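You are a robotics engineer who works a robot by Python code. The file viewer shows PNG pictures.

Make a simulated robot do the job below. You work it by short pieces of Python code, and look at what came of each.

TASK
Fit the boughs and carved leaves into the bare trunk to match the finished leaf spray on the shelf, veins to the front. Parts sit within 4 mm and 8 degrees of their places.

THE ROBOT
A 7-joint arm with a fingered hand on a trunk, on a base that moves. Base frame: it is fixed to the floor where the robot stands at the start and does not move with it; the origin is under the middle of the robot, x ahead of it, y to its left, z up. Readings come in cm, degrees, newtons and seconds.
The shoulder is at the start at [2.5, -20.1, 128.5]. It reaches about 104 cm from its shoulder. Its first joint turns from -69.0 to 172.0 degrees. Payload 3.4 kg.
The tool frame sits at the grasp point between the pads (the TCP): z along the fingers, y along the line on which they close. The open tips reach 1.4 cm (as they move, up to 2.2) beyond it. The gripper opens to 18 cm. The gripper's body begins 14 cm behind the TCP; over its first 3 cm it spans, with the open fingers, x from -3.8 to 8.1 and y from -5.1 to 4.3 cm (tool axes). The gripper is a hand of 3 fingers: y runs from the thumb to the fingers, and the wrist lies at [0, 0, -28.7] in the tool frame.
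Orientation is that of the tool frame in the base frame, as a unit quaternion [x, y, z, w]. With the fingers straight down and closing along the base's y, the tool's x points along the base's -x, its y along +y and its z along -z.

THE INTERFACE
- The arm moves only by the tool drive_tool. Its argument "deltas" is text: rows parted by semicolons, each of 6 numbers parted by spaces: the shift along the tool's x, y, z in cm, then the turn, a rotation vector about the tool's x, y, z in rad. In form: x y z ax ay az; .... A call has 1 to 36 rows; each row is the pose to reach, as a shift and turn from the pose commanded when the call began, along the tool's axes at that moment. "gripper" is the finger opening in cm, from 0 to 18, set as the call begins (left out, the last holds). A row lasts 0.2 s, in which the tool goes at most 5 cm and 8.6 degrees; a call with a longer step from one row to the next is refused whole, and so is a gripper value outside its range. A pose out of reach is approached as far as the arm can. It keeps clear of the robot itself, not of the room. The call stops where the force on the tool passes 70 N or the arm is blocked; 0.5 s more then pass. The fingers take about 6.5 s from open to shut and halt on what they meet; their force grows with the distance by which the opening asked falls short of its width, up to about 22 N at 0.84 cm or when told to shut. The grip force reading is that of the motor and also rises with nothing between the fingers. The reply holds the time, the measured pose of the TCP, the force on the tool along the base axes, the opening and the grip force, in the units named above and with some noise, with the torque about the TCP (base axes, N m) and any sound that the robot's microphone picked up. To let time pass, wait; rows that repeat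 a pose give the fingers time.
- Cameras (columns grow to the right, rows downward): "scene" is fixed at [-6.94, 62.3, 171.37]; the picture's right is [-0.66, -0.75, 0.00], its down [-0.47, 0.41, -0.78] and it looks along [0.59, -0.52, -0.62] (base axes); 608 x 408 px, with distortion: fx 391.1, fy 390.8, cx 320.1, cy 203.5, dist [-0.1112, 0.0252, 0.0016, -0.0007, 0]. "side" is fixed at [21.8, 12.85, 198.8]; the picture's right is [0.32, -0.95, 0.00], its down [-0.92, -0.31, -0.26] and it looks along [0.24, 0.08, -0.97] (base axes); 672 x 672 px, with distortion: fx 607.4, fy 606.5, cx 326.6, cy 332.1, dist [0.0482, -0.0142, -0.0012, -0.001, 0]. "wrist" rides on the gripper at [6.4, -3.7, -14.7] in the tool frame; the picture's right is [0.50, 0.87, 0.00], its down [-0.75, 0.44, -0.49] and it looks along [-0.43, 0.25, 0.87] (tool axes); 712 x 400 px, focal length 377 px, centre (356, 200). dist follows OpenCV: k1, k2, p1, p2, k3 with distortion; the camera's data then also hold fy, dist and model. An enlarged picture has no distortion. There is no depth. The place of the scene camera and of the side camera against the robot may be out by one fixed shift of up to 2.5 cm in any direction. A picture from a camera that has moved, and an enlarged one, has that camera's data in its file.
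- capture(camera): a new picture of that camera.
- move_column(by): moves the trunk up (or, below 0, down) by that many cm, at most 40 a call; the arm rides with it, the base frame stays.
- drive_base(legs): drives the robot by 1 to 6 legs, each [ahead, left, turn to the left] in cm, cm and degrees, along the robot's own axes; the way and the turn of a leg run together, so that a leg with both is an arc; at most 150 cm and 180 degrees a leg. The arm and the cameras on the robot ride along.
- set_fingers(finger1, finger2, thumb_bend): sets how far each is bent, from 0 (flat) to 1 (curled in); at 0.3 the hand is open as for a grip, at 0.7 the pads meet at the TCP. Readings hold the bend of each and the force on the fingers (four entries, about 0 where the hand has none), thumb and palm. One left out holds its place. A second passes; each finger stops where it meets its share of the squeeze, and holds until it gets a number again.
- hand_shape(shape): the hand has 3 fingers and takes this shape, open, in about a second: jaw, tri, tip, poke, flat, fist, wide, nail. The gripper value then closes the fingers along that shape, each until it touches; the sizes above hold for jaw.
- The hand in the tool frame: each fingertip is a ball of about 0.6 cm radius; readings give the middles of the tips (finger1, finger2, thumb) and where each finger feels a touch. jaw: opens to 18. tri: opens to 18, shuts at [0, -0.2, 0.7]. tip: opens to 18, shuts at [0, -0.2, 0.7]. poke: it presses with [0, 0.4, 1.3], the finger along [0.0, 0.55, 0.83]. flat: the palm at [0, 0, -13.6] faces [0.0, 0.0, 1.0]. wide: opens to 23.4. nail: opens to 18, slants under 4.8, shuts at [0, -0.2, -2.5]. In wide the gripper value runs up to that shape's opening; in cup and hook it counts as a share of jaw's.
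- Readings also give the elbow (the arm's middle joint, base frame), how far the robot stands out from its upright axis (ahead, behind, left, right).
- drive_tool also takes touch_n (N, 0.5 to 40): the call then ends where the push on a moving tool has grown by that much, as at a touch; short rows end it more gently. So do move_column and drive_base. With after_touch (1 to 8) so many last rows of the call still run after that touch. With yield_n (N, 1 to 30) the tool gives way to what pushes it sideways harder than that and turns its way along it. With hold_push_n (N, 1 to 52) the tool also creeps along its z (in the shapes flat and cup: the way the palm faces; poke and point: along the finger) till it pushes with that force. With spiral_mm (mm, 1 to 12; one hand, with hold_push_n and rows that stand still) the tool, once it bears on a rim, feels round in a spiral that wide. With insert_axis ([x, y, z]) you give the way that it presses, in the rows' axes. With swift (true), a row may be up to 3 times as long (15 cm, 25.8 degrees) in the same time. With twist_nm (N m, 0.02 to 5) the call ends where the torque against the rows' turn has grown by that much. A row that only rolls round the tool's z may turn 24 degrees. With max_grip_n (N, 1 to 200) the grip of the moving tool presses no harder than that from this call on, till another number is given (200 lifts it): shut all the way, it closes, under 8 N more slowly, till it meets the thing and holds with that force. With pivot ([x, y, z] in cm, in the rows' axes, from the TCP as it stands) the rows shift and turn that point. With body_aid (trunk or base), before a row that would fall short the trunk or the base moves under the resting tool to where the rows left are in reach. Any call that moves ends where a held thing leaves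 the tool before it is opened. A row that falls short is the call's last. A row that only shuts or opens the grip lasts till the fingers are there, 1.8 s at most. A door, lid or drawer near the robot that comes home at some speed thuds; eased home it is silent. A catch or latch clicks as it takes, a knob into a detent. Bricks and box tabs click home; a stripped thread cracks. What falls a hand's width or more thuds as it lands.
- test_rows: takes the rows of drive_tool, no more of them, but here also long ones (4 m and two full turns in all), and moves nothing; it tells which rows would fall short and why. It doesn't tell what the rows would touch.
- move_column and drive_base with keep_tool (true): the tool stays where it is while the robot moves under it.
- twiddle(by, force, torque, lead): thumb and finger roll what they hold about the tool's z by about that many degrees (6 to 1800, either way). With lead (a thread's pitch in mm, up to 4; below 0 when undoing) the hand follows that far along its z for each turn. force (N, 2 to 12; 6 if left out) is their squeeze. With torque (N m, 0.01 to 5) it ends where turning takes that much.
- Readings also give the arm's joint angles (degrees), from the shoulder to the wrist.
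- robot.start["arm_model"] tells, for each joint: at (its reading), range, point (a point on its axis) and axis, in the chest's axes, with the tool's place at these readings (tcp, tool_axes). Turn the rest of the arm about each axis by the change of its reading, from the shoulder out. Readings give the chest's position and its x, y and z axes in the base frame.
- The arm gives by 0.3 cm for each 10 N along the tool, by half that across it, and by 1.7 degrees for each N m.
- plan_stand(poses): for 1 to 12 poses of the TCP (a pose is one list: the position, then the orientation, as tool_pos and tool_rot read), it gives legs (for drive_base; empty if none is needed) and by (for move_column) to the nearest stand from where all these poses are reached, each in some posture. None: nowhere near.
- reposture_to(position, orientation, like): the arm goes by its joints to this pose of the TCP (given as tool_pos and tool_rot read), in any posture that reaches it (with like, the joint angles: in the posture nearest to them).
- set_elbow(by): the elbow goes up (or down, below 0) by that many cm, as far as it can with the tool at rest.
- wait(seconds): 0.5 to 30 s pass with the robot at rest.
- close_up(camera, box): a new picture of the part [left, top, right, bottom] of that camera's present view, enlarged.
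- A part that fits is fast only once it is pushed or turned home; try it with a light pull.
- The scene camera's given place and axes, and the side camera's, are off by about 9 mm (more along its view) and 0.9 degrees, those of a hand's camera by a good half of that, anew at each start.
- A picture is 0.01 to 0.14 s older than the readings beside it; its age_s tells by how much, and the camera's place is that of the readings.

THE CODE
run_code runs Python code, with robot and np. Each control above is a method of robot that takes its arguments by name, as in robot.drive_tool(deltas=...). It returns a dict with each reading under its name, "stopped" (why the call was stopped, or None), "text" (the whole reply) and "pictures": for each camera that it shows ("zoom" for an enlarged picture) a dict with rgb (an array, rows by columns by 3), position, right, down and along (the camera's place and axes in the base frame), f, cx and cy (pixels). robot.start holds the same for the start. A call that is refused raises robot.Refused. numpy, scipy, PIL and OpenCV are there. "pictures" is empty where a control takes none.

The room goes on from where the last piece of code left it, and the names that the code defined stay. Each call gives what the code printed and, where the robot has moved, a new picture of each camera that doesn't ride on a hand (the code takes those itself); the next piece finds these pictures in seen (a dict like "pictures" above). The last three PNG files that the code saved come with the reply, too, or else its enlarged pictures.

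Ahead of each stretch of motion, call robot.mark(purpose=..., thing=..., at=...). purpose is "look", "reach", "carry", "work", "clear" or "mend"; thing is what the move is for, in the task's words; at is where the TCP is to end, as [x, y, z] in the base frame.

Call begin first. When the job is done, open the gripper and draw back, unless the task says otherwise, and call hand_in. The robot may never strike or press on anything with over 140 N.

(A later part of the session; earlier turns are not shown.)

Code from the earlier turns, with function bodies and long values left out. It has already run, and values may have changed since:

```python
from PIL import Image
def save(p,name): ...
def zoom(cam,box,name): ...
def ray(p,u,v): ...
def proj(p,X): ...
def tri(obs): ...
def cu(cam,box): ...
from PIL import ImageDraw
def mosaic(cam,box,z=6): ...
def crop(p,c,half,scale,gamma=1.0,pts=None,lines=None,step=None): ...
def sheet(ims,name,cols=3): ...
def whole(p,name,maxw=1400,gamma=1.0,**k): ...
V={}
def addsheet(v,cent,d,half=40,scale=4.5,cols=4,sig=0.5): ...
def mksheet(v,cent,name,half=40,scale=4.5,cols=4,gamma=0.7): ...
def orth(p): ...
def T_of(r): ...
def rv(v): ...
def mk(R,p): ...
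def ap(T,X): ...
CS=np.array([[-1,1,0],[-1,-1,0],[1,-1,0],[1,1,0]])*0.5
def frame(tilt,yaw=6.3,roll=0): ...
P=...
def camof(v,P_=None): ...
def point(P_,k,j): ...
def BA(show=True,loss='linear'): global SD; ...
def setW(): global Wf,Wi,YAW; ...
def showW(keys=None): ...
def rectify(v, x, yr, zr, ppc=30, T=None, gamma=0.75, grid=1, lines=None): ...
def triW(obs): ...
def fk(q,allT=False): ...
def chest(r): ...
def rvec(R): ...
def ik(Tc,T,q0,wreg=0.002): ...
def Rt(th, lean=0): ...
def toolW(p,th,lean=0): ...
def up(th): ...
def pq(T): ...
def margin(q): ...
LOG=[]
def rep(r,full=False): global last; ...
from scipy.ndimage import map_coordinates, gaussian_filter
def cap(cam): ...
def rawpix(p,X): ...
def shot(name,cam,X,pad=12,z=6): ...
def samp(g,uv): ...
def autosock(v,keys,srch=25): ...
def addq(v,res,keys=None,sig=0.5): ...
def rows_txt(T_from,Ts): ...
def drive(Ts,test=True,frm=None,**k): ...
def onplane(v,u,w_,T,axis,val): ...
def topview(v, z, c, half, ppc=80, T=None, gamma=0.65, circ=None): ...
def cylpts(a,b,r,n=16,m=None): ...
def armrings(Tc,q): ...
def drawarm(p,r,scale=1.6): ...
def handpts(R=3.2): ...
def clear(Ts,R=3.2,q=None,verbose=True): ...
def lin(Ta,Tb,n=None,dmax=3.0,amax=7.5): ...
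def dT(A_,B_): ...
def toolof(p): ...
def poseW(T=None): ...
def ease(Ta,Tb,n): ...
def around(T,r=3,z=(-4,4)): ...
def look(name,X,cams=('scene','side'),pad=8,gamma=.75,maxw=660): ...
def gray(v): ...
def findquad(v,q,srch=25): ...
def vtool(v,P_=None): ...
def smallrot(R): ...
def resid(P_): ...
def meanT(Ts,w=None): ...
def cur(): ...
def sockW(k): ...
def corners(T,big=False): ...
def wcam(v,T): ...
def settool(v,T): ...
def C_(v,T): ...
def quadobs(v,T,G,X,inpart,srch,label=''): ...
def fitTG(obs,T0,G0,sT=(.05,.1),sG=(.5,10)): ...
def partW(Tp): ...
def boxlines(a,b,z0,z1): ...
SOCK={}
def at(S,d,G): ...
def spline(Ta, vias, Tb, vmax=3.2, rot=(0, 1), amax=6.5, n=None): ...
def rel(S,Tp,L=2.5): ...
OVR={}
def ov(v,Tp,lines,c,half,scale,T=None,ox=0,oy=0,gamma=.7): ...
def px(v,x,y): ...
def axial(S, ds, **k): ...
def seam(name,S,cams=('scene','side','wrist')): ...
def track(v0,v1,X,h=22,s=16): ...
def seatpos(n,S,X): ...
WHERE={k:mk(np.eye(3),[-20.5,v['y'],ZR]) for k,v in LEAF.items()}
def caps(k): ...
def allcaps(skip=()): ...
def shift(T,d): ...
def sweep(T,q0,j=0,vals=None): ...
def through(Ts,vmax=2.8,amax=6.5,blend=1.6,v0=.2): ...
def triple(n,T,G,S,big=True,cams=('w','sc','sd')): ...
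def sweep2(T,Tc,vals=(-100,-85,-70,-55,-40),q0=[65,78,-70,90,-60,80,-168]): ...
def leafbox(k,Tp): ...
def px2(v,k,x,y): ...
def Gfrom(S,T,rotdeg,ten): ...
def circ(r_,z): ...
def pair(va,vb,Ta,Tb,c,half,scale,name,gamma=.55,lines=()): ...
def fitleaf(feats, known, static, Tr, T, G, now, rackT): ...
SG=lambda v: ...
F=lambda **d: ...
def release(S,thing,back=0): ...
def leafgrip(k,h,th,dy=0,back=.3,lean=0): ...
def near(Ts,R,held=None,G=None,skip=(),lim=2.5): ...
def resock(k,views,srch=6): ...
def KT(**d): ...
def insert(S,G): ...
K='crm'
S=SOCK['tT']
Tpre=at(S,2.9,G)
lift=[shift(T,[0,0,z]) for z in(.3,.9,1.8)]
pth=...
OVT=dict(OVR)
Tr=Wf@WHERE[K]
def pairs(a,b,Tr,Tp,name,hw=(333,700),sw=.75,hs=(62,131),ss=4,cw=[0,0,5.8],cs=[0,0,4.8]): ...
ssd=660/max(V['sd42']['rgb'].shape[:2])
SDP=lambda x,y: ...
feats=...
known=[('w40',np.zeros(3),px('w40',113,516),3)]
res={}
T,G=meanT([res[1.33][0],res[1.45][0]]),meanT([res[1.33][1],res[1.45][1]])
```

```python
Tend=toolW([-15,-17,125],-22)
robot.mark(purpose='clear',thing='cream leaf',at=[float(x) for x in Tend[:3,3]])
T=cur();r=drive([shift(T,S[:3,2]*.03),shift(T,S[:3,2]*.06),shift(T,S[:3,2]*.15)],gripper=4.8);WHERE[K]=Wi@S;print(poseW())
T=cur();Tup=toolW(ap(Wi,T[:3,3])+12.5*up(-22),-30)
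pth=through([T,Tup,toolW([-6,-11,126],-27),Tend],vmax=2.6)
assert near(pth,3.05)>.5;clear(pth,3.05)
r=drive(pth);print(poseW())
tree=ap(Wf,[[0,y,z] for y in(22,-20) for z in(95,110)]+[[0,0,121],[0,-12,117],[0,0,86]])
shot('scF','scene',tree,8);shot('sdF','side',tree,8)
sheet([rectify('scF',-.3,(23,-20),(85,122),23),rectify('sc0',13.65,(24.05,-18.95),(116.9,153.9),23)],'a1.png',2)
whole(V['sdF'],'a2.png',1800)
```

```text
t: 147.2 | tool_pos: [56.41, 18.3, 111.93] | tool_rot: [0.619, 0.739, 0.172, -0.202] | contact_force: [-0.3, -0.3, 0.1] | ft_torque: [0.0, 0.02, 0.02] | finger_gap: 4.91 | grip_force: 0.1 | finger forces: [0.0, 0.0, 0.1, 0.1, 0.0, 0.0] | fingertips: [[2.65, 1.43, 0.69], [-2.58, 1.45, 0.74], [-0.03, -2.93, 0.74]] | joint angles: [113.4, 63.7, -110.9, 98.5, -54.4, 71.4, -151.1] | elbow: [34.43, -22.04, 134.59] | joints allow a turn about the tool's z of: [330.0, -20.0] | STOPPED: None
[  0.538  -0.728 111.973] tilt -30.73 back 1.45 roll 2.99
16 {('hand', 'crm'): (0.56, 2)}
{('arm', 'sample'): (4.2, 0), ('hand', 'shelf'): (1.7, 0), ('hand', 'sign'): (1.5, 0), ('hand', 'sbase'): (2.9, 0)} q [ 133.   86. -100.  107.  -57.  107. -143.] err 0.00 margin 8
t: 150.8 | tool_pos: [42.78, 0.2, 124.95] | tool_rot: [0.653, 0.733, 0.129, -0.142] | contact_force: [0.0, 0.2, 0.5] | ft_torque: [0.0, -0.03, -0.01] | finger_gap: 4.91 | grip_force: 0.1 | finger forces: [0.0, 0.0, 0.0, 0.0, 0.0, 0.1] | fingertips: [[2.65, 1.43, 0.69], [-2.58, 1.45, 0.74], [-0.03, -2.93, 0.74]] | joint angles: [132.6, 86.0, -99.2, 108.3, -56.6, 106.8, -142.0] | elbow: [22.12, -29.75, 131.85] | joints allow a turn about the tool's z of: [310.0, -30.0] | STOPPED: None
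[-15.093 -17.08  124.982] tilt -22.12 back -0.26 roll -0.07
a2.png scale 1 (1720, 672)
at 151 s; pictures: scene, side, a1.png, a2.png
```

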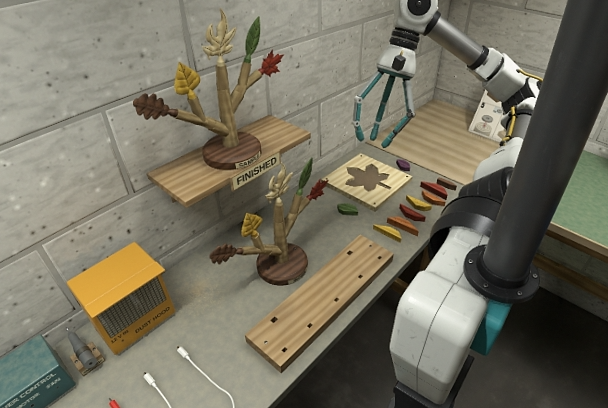

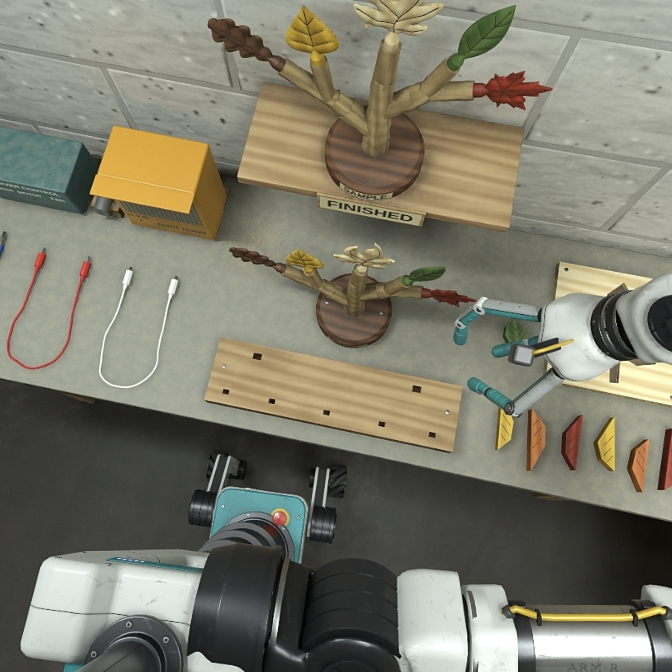

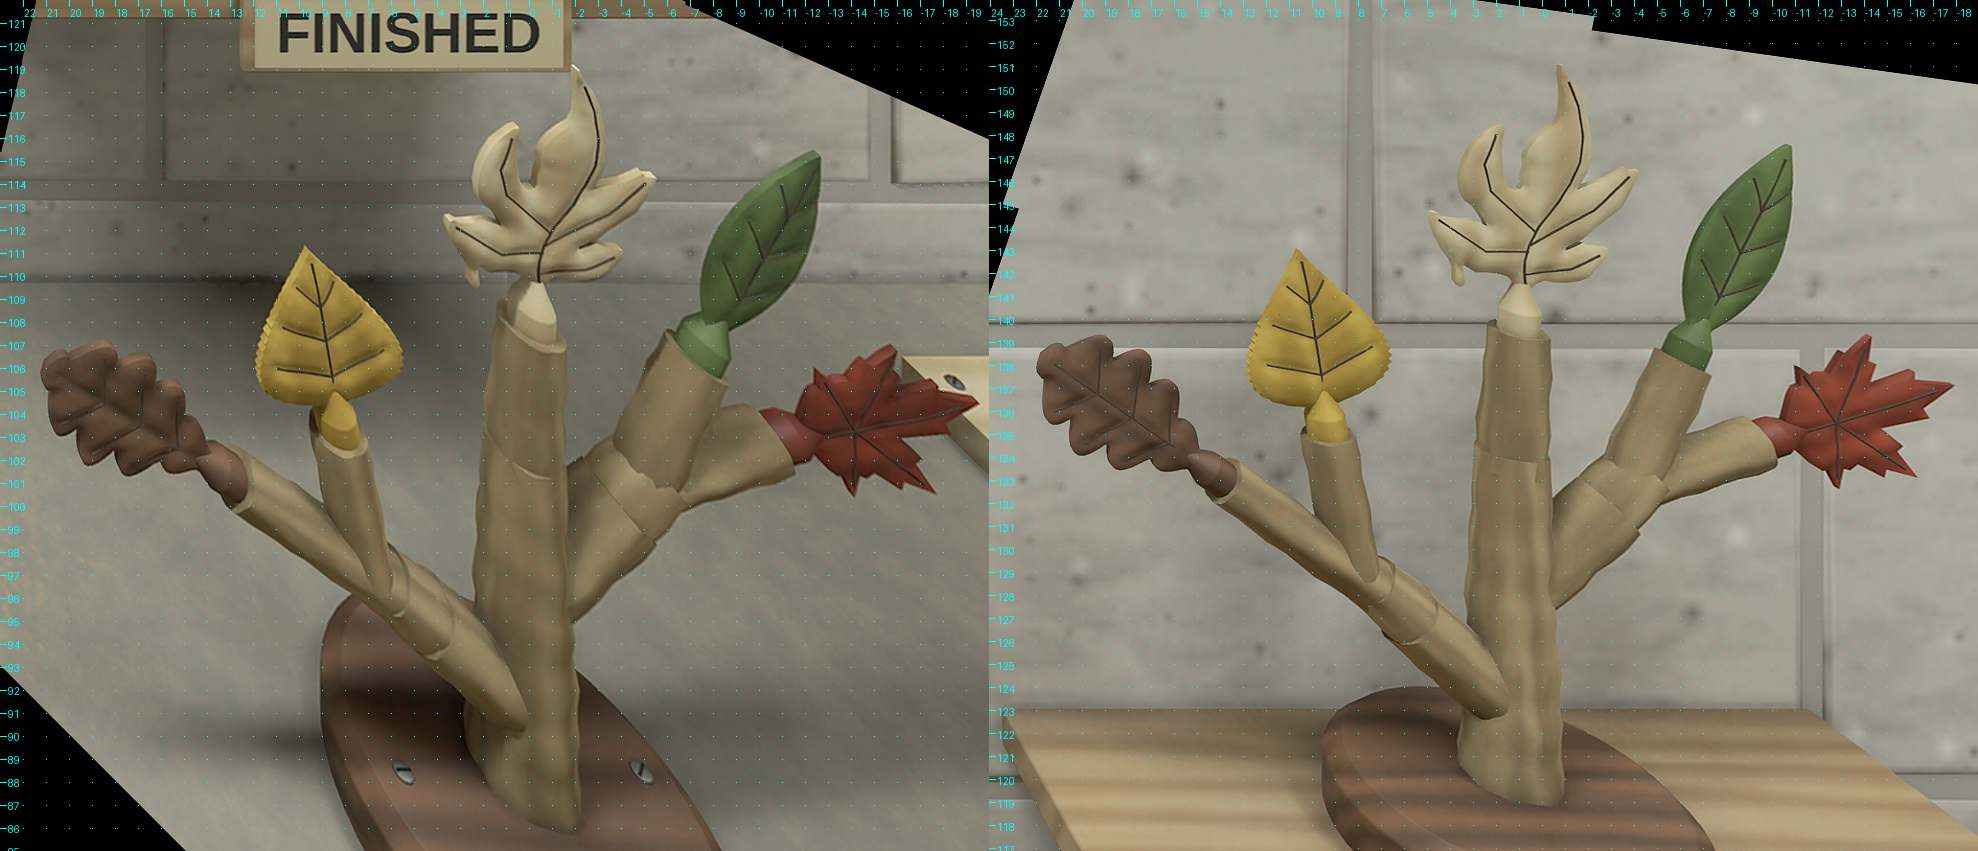

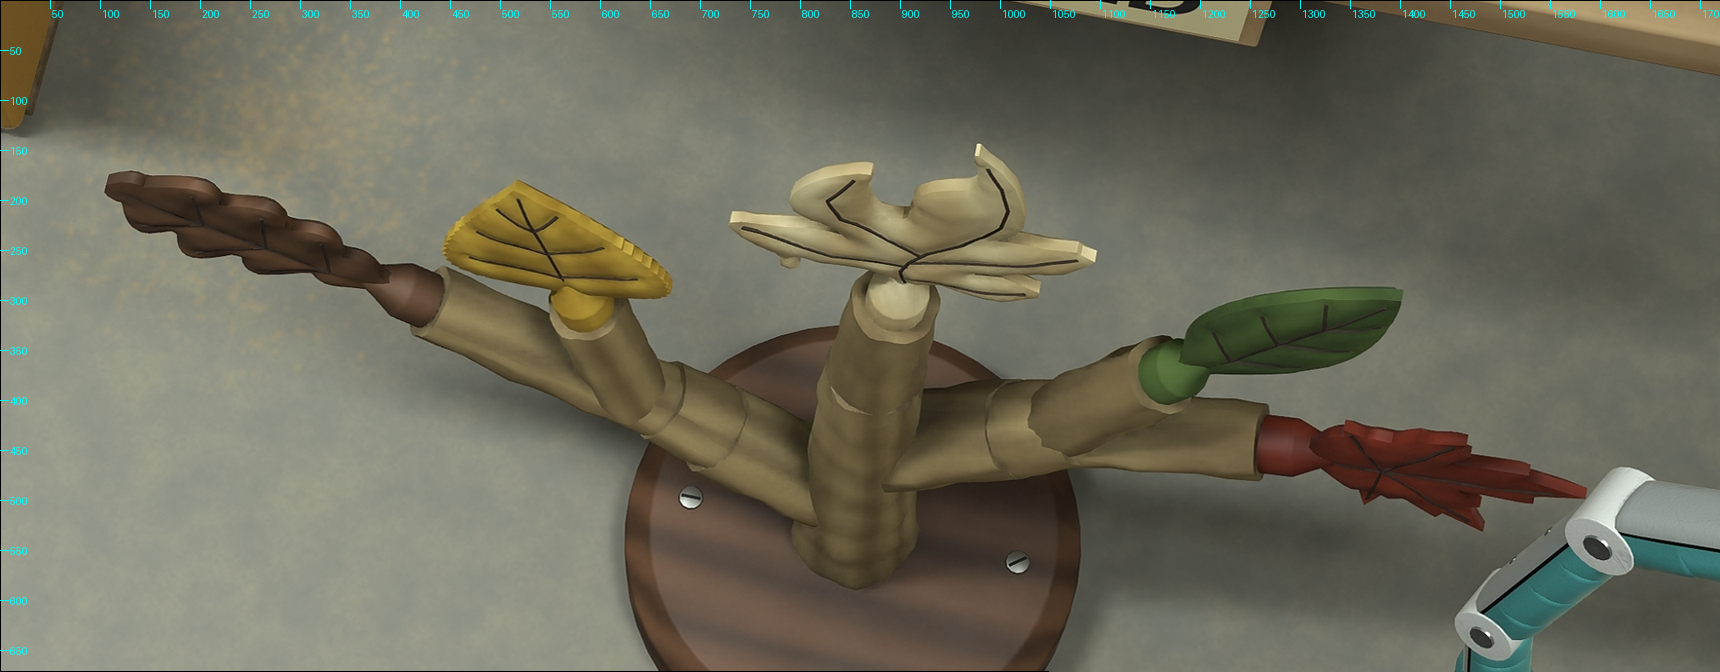

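```python
OFF=np.array([13.95,1.05,31.9])
def fromrect(x,y,sample):
    if sample: return np.array([13.65,24.05-(x-989)/23,153.9-y/23])
    return np.array([-.3,23-x/23,122-y/23])
PT=dict(oakJ=((177,446),(329,272),(1169,445)),oakT=((62,374),(126,195),(1056,367)),yelJ=((332,376),(561,277),(1322,375)),yelT=((312,264),(518,199),(1302,262)),
 crmJ=((550,233),(919,257),(1535,232)),crmT=((585,87),(988,169),(1569,83)),grnJ=((744,299),(1231,362),(1719,297)),grnT=((816,167),(1388,309),(1786,160)),redJ=((855,431),(1383,471),(1837,423)),redT=((962,406),(1553,492),(1935,390)))
ims=[];CEN={}
for k,(a,b,c) in PT.items():
    CEN[k]=[proj(camof('scF'),ap(Wf,fromrect(*a,0))),np.array(b,float),proj(camof('sc0'),ap(Wf,fromrect(*c,1))),proj(camof('sd0'),ap(Wf,fromrect(*c,1)))]
for i,v in enumerate(('scF','sdF','sc0','sd0')):
    for k in PT:
        c=CEN[k][i];im=crop(V[v],c,20,4.5,.6,pts=[c],step=1000);ImageDraw.Draw(im).text((4,166),v+' '+k,fill=(255,255,0));ims.append(im)
sheet(ims,'q.png',10)
```

```text
at 151 s; pictures: q.png
```

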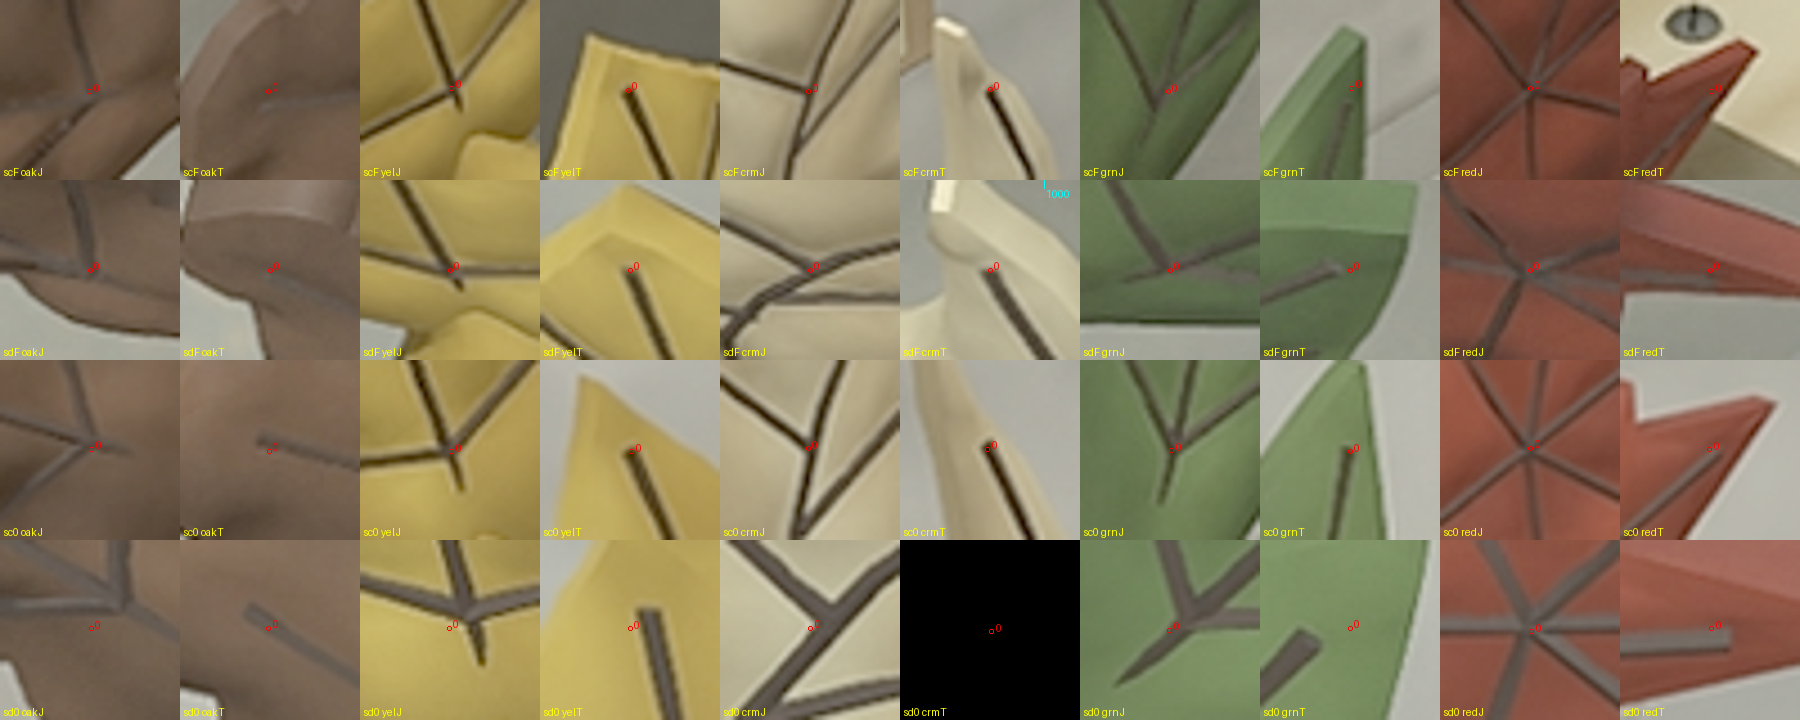

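```python
PK=dict(oakJ=[(90,97),(91,272),(92,443),(122,601)],oakT=[(263,110),(274,279),(259,440),(247,609)],yelJ=[(453,90),(451,271),(449,452),(468,611)],yelT=[(628,88),(632,273),(629,449),(649,609)],
 crmJ=[(809,92),(814,269),(812,448),(830,618)],grnJ=[(1157,104),(1170,267),(1173,449),(1189,617)],grnT=[(1349,105),(1338,266),(1348,449),(1313,638)],redJ=[(1533,92),(1527,273),(1530,450),(1531,626)],redT=[(1709,102),(1715,282),(1720,455),(1730,637)])
keys=list(PT);RES={}
for k,qs in PK.items():
    j=keys.index(k);o=[]
    for i,v in enumerate(('scF','sdF','sc0','sd0')):
        c=CEN[k][i];o.append((camof(v),(qs[i][0]-180*j)/4.5+int(round(c[0]-20)),(qs[i][1]-180*i)/4.5+int(round(c[1]-20))))
    a,ea=tri(o[:2]);b,eb=tri(o[2:]);RES[k]=(ap(Wi,a),ap(Wi,b));print(k,RES[k][0],ea,eb,'sample-mine',RES[k][1]-RES[k][0])
# the sample's shift: its left and right halves about the label's middle; height from shelf and bench
OFF=np.array([14.0,(ap(Wi,P['smTL'])[1]+ap(Wi,P['smTR'])[1])/2,(RES['crmJ'][1]-RES['crmJ'][0])[2]]);print(OFF)
for n,s in dict(oak='oS',yel='yS',grn='gS',red='rS').items():
    m=RES[n+'T'][0]-RES[n+'J'][0];t_=RES[n+'T'][1]-RES[n+'J'][1];dJ=RES[n+'J'][0]+OFF-RES[n+'J'][1];dTp=RES[n+'T'][0]+OFF-RES[n+'T'][1]
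    hJ=np.linalg.norm(RES[n+'J'][0]-ap(Wi,SOCK[s][:3,3]));L=np.linalg.norm(m);f=lambda h:dJ+(dTp-dJ)*(h-hJ)/L
    print(n,'angle %.1f'%np.degrees(np.arccos(m@t_/L/np.linalg.norm(t_))),'hJ %.1f'%hJ,'foot',f(0),'%.2f'%np.linalg.norm(f(0)),'| h=4',f(4),'%.2f'%np.linalg.norm(f(4)),'| tip',dTp,'%.2f'%np.linalg.norm(dTp))
sheet([crop(V[v],proj(camof(v),SOCK[s][:3,3]),h,130/h,.65,step=1000) for v,h in(('scF',40),('sdF',65)) for s in('oS','yS','tL','tT','tR','gS','rS')],'q.png',7)
```

```text
oakJ [ -0.299  15.292 102.52 ] [0.02, 0.02] [0.01, 0.01] sample-mine [14.141  0.836 31.993]
oakT [ -0.507  20.484 105.797] [0.02, 0.02] [0.01, 0.01] sample-mine [14.128  0.714 32.262]
yelJ [ -0.353   8.589 105.679] [0.01, 0.01] [0.0, 0.0] sample-mine [14.144  0.93  31.864]
yelT [ -0.405   9.497 110.641] [0.01, 0.01] [0.0, 0.0] sample-mine [14.179  0.896 31.849]
crmJ [ -0.429  -0.8   111.999] [0.0, 0.0] [0.01, 0.01] sample-mine [14.144  1.04  31.797]
grnJ [ -0.438  -9.035 109.101] [0.01, 0.01] [0.01, 0.01] sample-mine [14.171  1.273 31.869]
grnT [ -0.69  -11.984 114.969] [0.02, 0.02] [0.0, 0.0] sample-mine [14.205  1.52  32.041]
redJ [ -0.494 -13.962 103.448] [0.02, 0.02] [0.01, 0.01] sample-mine [14.173  1.14  32.044]
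redT [ -0.637 -18.363 104.637] [0.01, 0.01] [0.02, 0.02] sample-mine [14.294  1.179 32.241]
[14.     1.055 31.797]
oak angle 2.7 hJ 3.2 foot [-0.148  0.156 -0.056] 0.22 | h=4 [-0.139  0.235 -0.231] 0.36 | tip [-0.128  0.341 -0.465] 0.59
yel angle 0.5 hJ 2.8 foot [-0.124  0.105 -0.074] 0.18 | h=4 [-0.152  0.133 -0.063] 0.21 | tip [-0.179  0.159 -0.051] 0.24
grn angle 2.6 hJ 3.3 foot [-0.154 -0.094  0.015] 0.18 | h=4 [-0.175 -0.244 -0.09 ] 0.31 | tip [-0.205 -0.465 -0.244] 0.56
red angle 2.9 hJ 3.4 foot [-0.084 -0.057 -0.102] 0.14 | h=4 [-0.19  -0.091 -0.274] 0.35 | tip [-0.294 -0.124 -0.443] 0.55
at 151 s; pictures: q.png
```

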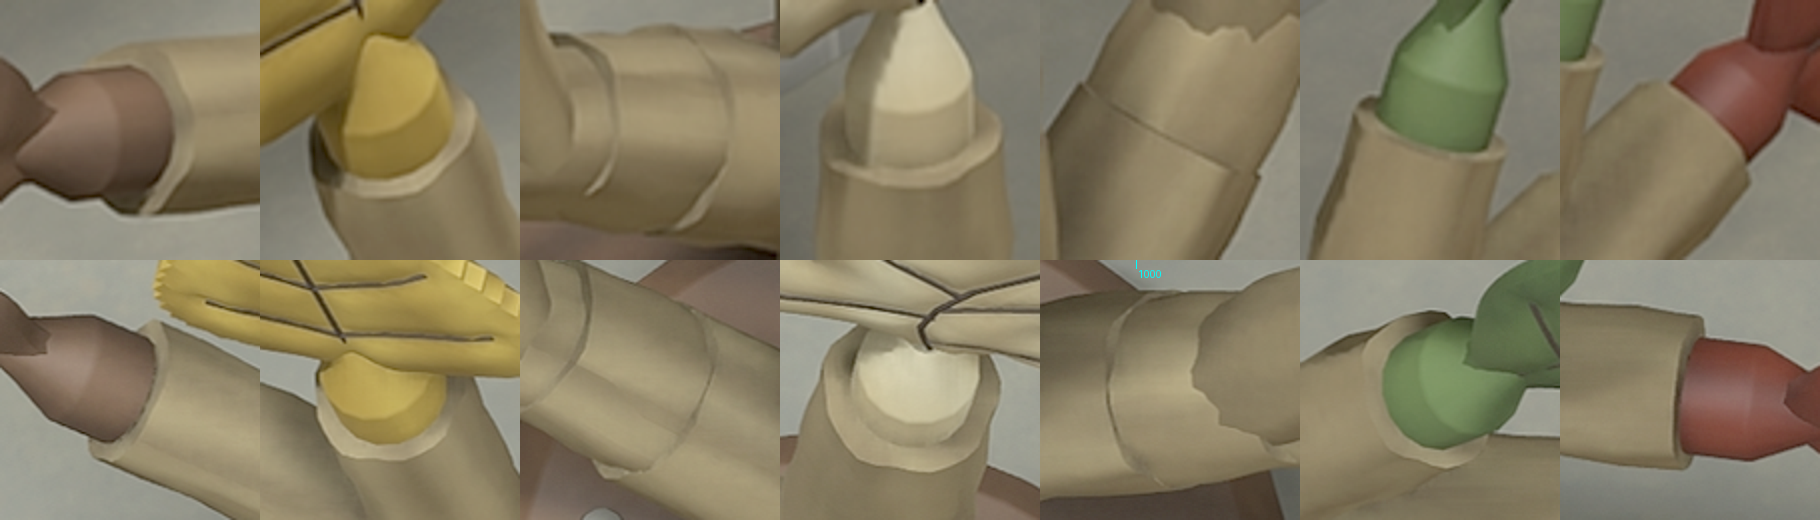

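```python
ims=[]
for c in('scene','side'):
    a=robot.start['pictures'][c]['rgb'].astype(float);b=cap(c)['rgb'].astype(float);b*=np.median(a/(b+1),axis=(0,1))
    ims.append(Image.fromarray(np.clip(np.abs(gaussian_filter(a-b,(1,1,0)))*4,0,255).astype(np.uint8)))
sheet(ims,'d.png',2)
print([ (L['t'],L['stopped']) for L in LOG if L['stopped']],[L['t'] for L in LOG if 'sound' in L['text'] or 'heard' in L['text']])
```

```text
[(127.7, "stopped in row 13: the force on the tool changed by as much as was asked; the commanded pose now lies on the row's line, as far along as the tool got"), (145.2, "stopped in row 13: the force on the tool changed by as much as was asked; the commanded pose now lies on the row's line, as far along as the tool got")] []
at 151 s; pictures: d.png
```

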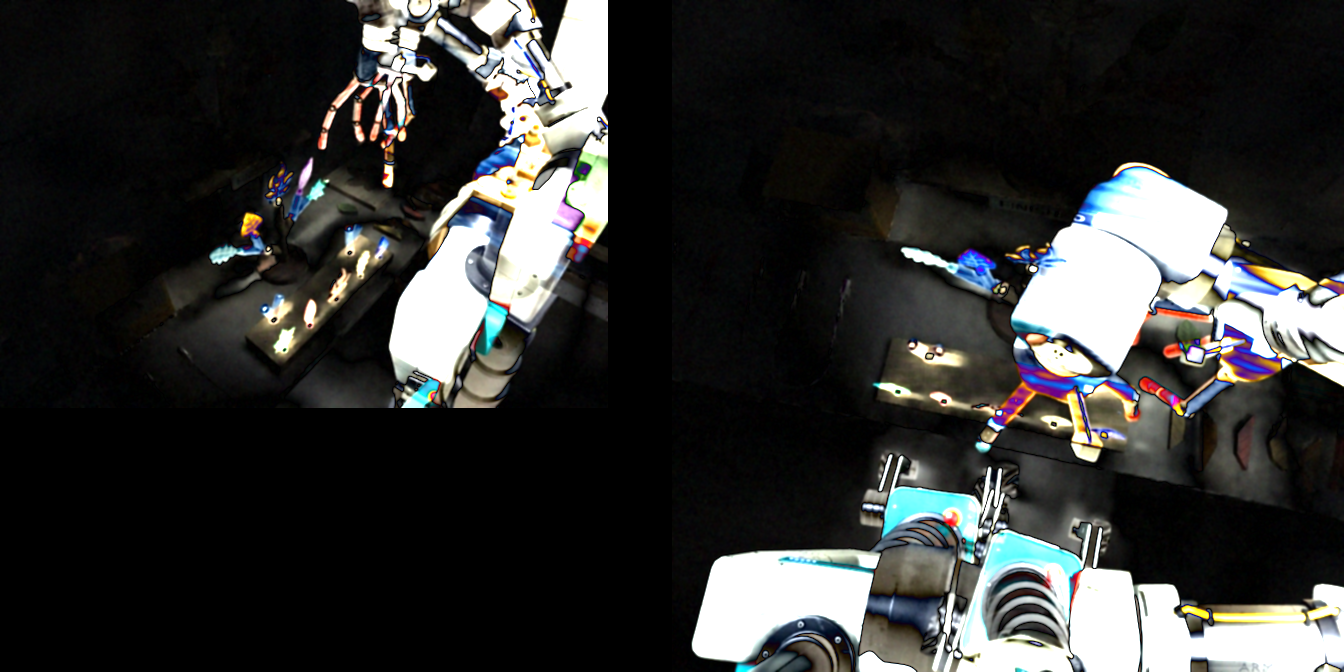

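Request:
hand_in()

```text
Handed in.
```

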